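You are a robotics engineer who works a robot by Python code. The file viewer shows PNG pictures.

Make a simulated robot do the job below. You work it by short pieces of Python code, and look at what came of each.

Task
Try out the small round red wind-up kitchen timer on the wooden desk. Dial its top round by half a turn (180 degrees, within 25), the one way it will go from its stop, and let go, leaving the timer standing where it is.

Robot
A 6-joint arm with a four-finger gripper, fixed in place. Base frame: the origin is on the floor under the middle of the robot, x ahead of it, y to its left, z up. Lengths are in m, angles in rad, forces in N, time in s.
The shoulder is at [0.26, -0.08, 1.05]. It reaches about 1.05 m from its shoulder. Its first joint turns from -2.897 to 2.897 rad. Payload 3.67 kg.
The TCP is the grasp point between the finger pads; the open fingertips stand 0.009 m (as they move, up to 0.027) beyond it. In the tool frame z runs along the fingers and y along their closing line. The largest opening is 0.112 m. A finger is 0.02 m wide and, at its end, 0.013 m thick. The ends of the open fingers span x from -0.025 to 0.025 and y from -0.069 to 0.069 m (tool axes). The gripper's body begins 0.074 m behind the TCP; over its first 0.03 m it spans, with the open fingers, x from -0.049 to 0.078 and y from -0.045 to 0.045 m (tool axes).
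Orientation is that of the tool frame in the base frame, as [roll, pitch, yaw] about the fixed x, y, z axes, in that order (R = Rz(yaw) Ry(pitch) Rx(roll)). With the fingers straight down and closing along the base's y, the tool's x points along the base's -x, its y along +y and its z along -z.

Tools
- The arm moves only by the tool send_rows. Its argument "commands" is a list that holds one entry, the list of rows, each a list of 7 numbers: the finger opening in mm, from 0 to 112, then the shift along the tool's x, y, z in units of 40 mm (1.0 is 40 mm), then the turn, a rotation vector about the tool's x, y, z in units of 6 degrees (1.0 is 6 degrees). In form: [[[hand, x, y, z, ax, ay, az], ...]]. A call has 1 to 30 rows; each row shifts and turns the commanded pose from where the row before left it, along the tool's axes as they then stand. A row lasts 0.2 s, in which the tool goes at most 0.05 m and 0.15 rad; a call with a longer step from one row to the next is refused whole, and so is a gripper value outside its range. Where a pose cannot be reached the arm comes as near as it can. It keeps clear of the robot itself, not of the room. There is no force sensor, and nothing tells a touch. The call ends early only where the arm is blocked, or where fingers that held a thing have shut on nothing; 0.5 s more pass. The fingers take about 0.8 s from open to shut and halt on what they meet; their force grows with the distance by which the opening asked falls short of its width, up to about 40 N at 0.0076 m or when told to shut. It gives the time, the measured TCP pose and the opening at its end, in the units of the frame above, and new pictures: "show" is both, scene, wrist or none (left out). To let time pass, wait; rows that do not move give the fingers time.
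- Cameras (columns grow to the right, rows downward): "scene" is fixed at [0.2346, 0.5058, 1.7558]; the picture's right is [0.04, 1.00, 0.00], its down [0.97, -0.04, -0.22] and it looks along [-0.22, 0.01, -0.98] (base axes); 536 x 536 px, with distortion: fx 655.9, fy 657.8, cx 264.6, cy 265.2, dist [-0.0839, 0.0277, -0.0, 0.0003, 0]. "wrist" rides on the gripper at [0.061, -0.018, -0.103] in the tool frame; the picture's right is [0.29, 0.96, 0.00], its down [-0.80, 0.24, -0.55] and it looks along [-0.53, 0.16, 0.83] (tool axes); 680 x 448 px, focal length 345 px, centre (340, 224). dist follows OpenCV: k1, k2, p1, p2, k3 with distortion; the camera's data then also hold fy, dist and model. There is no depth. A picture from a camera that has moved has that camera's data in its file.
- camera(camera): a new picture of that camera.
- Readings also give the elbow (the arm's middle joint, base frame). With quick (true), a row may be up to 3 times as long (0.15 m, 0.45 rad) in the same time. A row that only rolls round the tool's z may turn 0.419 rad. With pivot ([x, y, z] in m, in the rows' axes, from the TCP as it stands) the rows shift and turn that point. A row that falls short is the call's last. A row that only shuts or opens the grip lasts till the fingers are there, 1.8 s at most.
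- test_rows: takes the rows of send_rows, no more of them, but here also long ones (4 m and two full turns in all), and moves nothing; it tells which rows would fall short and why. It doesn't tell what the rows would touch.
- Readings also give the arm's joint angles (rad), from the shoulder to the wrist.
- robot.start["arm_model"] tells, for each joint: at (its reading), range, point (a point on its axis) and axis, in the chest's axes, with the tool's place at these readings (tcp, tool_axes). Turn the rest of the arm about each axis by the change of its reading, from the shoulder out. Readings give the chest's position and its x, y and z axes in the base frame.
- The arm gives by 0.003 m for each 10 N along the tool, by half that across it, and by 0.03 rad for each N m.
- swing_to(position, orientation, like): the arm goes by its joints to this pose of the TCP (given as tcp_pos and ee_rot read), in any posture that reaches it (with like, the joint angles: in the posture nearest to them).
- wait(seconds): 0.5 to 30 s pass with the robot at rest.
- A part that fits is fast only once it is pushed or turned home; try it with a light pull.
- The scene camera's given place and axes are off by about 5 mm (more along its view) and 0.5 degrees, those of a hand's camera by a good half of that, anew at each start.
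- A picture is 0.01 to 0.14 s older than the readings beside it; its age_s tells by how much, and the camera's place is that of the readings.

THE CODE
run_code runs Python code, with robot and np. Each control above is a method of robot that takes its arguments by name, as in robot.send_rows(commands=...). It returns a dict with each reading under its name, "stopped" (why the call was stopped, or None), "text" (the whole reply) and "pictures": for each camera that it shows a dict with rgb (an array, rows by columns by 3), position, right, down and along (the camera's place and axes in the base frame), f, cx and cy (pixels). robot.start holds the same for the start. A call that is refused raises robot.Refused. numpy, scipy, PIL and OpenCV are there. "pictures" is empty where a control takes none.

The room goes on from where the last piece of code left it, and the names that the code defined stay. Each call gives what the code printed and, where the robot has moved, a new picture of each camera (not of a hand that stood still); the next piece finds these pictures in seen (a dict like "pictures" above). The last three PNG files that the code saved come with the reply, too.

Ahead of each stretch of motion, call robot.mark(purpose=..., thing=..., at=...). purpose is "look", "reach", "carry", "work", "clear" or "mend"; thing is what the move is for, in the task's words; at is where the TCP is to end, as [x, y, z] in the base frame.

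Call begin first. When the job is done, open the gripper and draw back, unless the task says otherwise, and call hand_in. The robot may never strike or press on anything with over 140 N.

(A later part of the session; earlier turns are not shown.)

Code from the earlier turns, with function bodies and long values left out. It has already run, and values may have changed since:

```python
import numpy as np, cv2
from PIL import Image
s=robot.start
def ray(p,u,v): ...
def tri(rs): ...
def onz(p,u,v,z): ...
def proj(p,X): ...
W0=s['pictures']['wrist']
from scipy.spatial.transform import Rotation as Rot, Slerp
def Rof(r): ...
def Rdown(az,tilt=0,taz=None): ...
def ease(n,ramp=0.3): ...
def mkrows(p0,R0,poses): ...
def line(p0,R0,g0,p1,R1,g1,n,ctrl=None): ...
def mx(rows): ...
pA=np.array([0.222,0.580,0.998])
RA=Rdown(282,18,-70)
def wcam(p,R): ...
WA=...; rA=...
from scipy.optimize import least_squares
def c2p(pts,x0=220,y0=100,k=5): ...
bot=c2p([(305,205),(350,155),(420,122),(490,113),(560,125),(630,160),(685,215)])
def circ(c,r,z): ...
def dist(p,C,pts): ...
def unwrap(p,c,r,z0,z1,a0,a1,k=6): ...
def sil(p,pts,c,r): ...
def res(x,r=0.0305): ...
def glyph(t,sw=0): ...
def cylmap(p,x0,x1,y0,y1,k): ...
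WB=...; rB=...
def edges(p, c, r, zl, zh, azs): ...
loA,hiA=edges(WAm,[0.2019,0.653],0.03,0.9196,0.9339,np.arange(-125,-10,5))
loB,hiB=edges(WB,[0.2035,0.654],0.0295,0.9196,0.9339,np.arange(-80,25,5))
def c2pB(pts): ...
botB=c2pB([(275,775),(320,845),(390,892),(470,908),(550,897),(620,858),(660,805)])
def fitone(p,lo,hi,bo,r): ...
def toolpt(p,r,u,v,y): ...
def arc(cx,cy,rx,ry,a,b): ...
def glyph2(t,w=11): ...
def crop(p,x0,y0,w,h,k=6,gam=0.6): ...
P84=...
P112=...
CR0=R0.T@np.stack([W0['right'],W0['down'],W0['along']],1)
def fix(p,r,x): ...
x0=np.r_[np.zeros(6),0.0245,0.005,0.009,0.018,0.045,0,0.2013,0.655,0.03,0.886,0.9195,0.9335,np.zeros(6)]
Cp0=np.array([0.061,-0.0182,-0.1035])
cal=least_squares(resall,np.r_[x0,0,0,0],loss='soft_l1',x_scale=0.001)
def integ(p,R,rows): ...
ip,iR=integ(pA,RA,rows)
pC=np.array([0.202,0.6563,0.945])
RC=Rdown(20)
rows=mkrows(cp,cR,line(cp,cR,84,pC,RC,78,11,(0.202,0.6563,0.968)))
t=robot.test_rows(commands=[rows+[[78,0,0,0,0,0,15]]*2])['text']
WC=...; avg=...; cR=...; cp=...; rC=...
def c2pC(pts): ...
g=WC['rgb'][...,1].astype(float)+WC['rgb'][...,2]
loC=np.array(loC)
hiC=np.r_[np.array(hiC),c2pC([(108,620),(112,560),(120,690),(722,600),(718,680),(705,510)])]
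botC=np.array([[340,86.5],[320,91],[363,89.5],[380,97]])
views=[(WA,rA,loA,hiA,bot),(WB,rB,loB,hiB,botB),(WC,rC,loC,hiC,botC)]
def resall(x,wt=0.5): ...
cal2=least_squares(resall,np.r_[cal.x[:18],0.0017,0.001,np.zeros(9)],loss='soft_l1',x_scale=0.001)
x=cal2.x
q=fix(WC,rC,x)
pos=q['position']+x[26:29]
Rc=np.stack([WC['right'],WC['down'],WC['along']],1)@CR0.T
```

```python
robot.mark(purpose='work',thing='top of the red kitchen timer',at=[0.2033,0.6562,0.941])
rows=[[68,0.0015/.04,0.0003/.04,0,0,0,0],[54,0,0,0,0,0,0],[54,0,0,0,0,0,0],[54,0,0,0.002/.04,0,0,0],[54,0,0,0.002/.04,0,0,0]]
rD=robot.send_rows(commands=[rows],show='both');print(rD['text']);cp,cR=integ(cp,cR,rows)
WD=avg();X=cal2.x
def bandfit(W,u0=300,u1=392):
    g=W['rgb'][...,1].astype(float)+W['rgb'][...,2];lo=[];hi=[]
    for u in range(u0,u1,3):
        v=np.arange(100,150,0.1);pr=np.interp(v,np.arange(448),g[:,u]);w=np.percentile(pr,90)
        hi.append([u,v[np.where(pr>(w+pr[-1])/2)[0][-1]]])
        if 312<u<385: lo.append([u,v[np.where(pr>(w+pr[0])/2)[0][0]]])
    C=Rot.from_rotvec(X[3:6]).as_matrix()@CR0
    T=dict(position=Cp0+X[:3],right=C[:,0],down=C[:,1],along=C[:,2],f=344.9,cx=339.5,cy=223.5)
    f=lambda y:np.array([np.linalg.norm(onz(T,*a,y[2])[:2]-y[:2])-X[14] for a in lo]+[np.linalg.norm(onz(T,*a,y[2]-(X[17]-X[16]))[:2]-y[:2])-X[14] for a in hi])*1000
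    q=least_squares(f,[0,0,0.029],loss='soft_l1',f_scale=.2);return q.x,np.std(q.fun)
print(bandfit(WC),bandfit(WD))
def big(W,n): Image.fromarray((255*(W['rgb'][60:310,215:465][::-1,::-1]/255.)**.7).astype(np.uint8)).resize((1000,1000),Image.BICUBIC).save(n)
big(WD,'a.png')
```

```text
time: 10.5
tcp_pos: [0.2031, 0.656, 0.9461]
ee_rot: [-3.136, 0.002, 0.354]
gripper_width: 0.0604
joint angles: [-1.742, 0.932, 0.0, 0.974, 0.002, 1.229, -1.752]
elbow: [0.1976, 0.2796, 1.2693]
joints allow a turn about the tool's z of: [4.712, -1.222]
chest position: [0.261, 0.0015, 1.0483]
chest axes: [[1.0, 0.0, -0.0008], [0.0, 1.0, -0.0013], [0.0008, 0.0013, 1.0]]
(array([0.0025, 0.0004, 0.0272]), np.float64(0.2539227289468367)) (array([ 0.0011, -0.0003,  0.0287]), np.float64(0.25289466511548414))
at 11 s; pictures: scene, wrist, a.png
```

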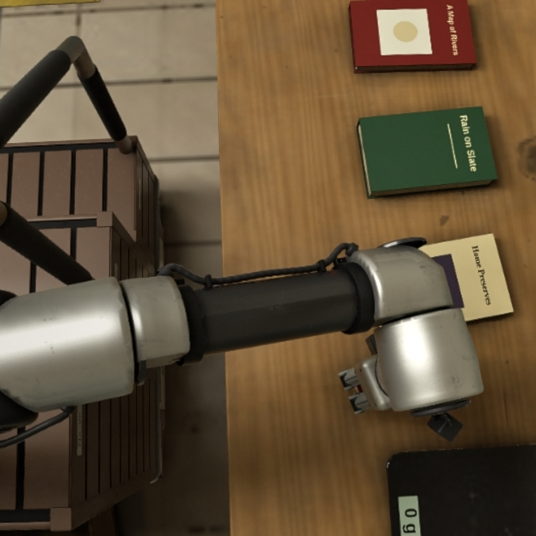

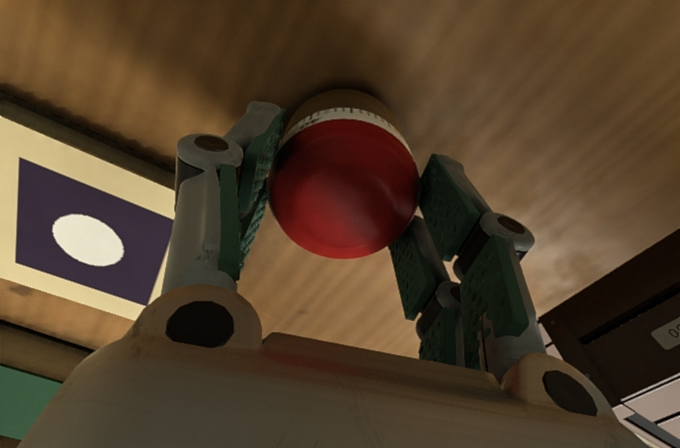

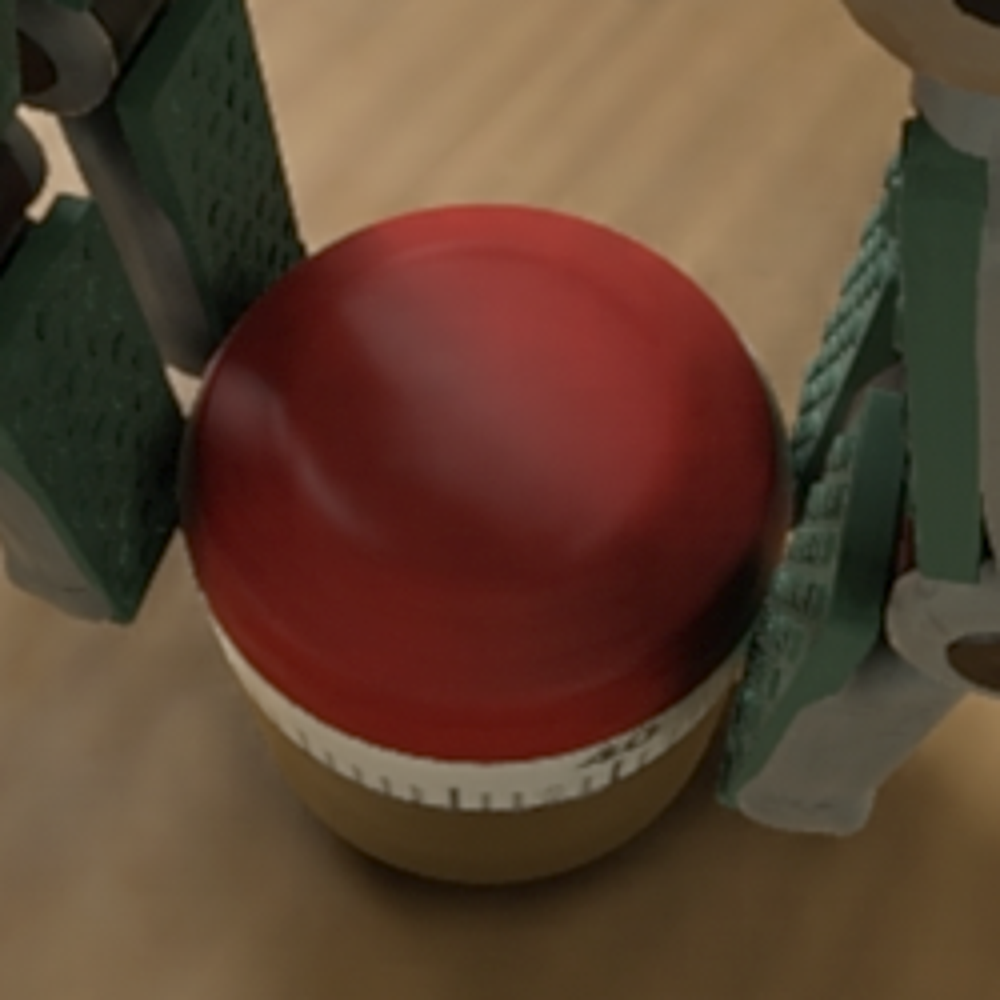

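```python
d=np.diff(np.r_[0,ease(20,0.2)])*182/6
rows=[[54,0,0,0,0,0,float(a)] for a in d]
t=robot.test_rows(commands=[rows])['text'];print(mx(rows),t)
if t.startswith('every'):
    robot.mark(purpose='work',thing='top of the red kitchen timer',at=[0.2033,0.6562,0.945])
    rE=robot.send_rows(commands=[rows],show='both');print(rE['text']);cp,cR=integ(cp,cR,rows)
    WE=avg();print(bandfit(WE));big(WE,'a.png')
    Image.fromarray(unwrap(fix(WE,rE,X),X[12:14],X[14],0.88,0.94,120,300,6)).save('b.png')
```

```text
(np.float64(0.0), np.float64(0.19853120241435498)) every row is in reach
time: 14.8
tcp_pos: [0.203, 0.6556, 0.9461]
ee_rot: [-3.137, 0.001, -2.824]
gripper_width: 0.0604
joint angles: [-1.744, 0.937, 0.0, 0.965, -0.003, 1.243, 1.429]
elbow: [0.1941, 0.2806, 1.27]
joints allow a turn about the tool's z of: [1.571, -4.363]
chest position: [0.261, 0.0016, 1.0483]
chest axes: [[1.0, 0.0, -0.0008], [0.0, 1.0, -0.0013], [0.0008, 0.0013, 1.0]]
(array([ 0.0025, -0.0012,  0.0236]), np.float64(0.841036747313119))
at 15 s; pictures: scene, wrist, a.png, b.png
```

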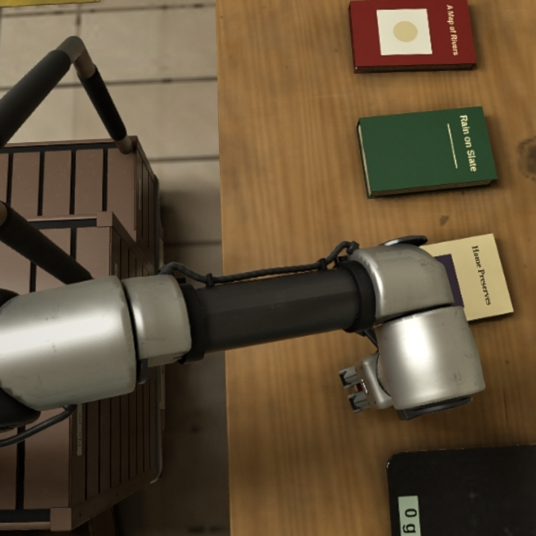

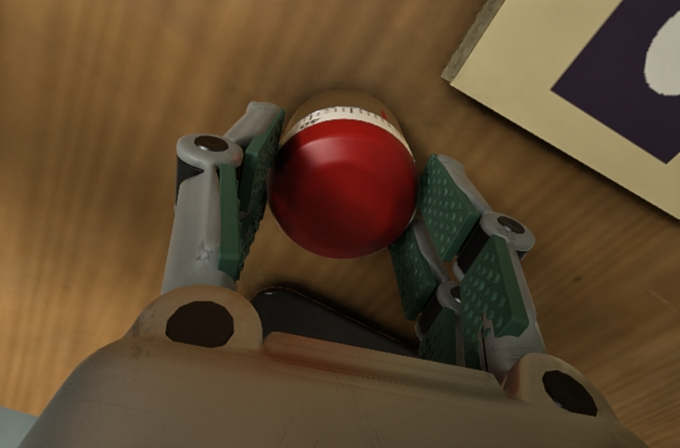

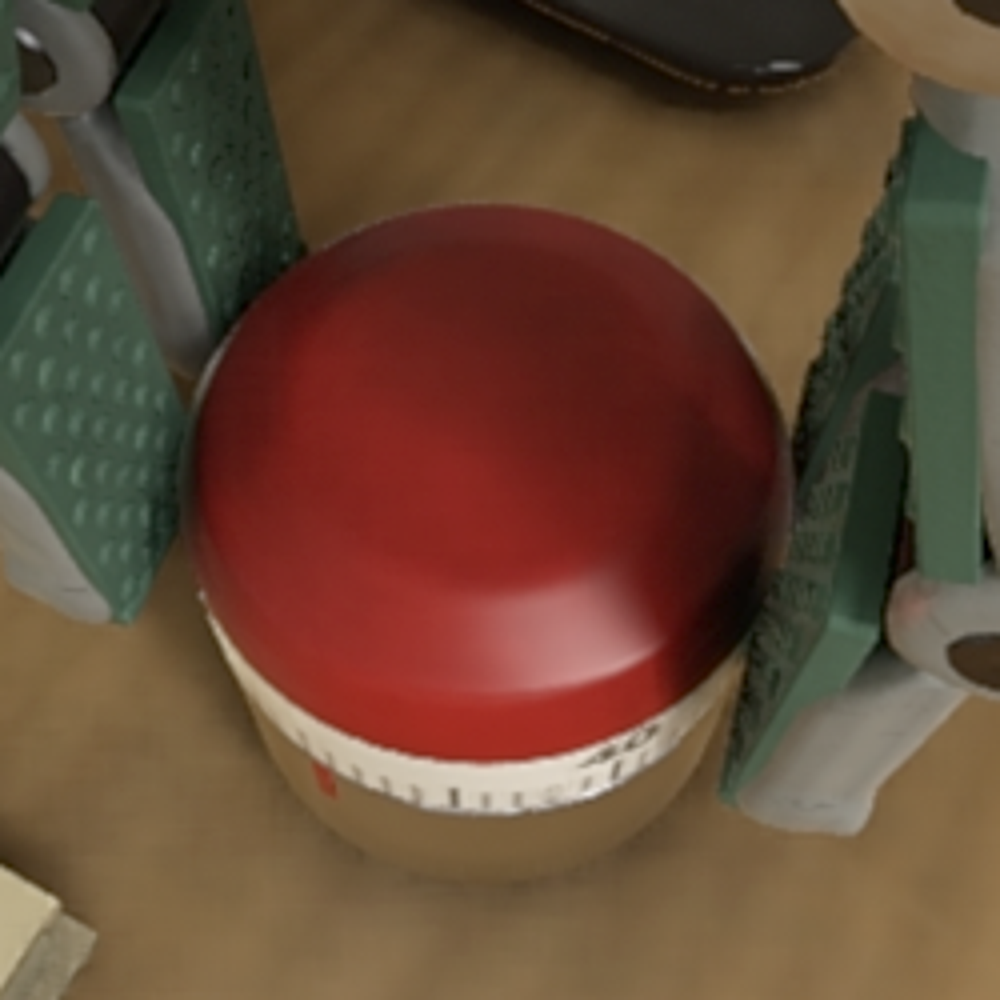

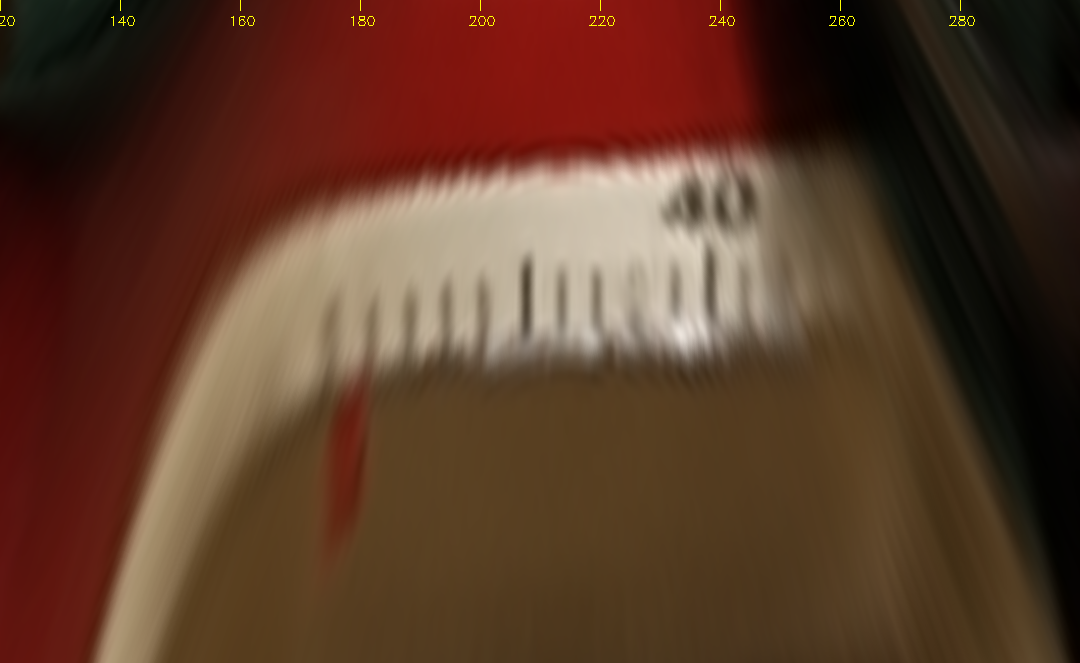

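```python
p1=cp+[0,0,0.0045];pF=np.array([0.15,0.615,1.05])
poses=[(54,p1,cR),(86,p1,cR)]+line(p1,cR,86,pF,cR,112,9,p1+[0,0,0.085])
rows=mkrows(cp,cR,poses)
t=robot.test_rows(commands=[rows])['text'];print(mx(rows),t)
if t.startswith('every'):
    robot.mark(purpose='clear',thing='red kitchen timer',at=pF.tolist())
    rF=robot.send_rows(commands=[rows],show='both');print(rF['text']);cp,cR=integ(cp,cR,rows)
    WF=avg();q=fix(WF,rF,X);u,v=proj(q,np.r_[X[12:14],0.915])[0].astype(int)
    Image.fromarray(WF['rgb'][v-70:v+70,u-70:u+70][::-1,::-1]).resize((980,980),Image.BICUBIC).save('a.png')
    Image.fromarray(unwrap(q,X[12:14],X[14],0.88,0.94,120,300,6)).save('b.png')
```

```text
(np.float64(0.021545193897469703), np.float64(0.0)) every row is in reach
time: 17.7
tcp_pos: [0.1474, 0.6132, 1.0506]
ee_rot: [3.139, 0.0, -2.826]
gripper_width: 0.1122
joint angles: [-1.831, 0.763, 0.0, 1.019, -0.002, 1.358, 1.517]
elbow: [0.1765, 0.2322, 1.331]
joints allow a turn about the tool's z of: [1.396, -4.538]
chest position: [0.261, 0.0018, 1.0483]
chest axes: [[1.0, 0.0, -0.0009], [0.0, 1.0, -0.0015], [0.0009, 0.0015, 1.0]]
at 18 s; pictures: scene, wrist, a.png, b.png
```

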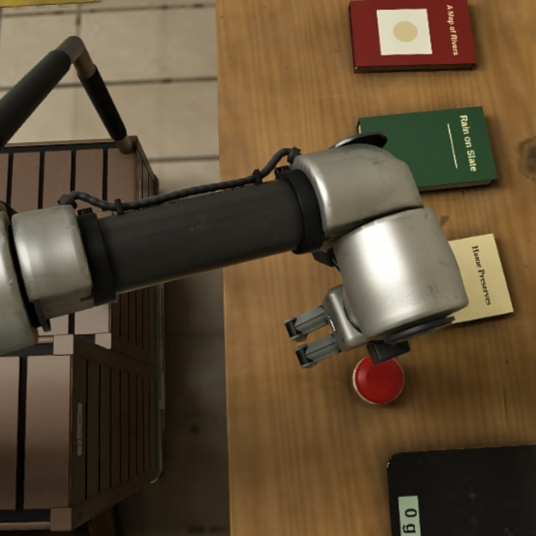

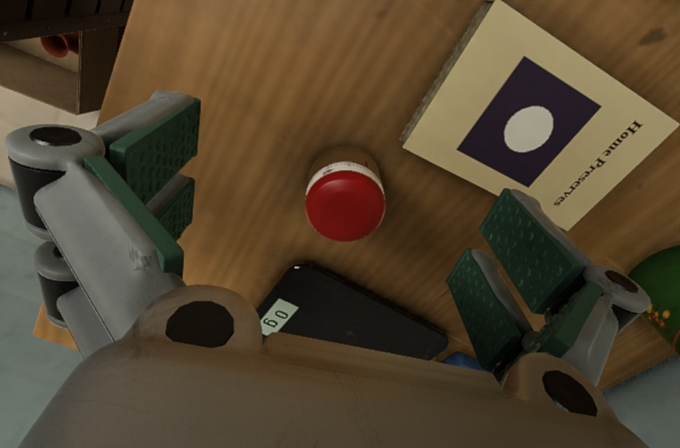

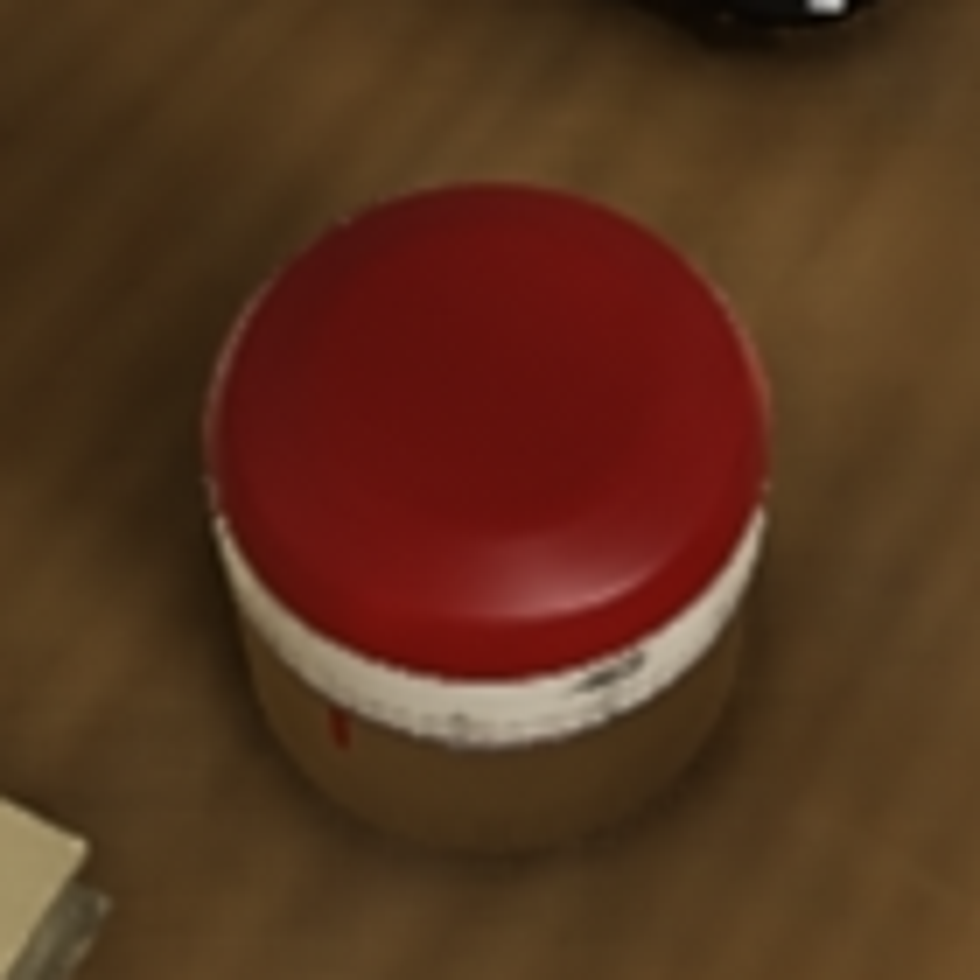

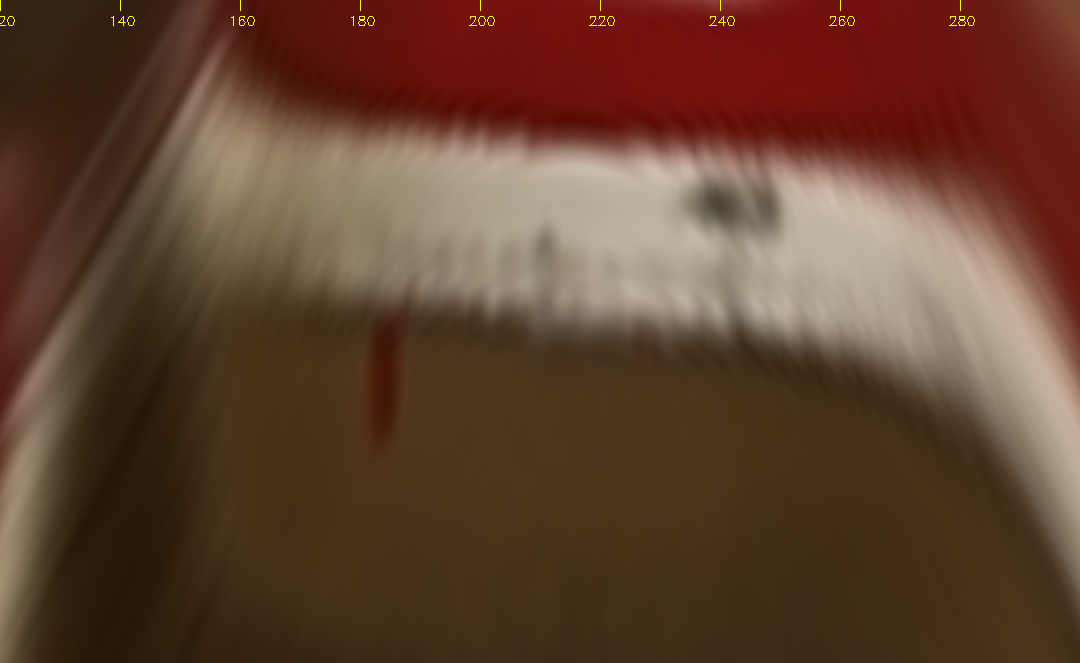

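Request:
hand_in()

```text
Handed in.
```

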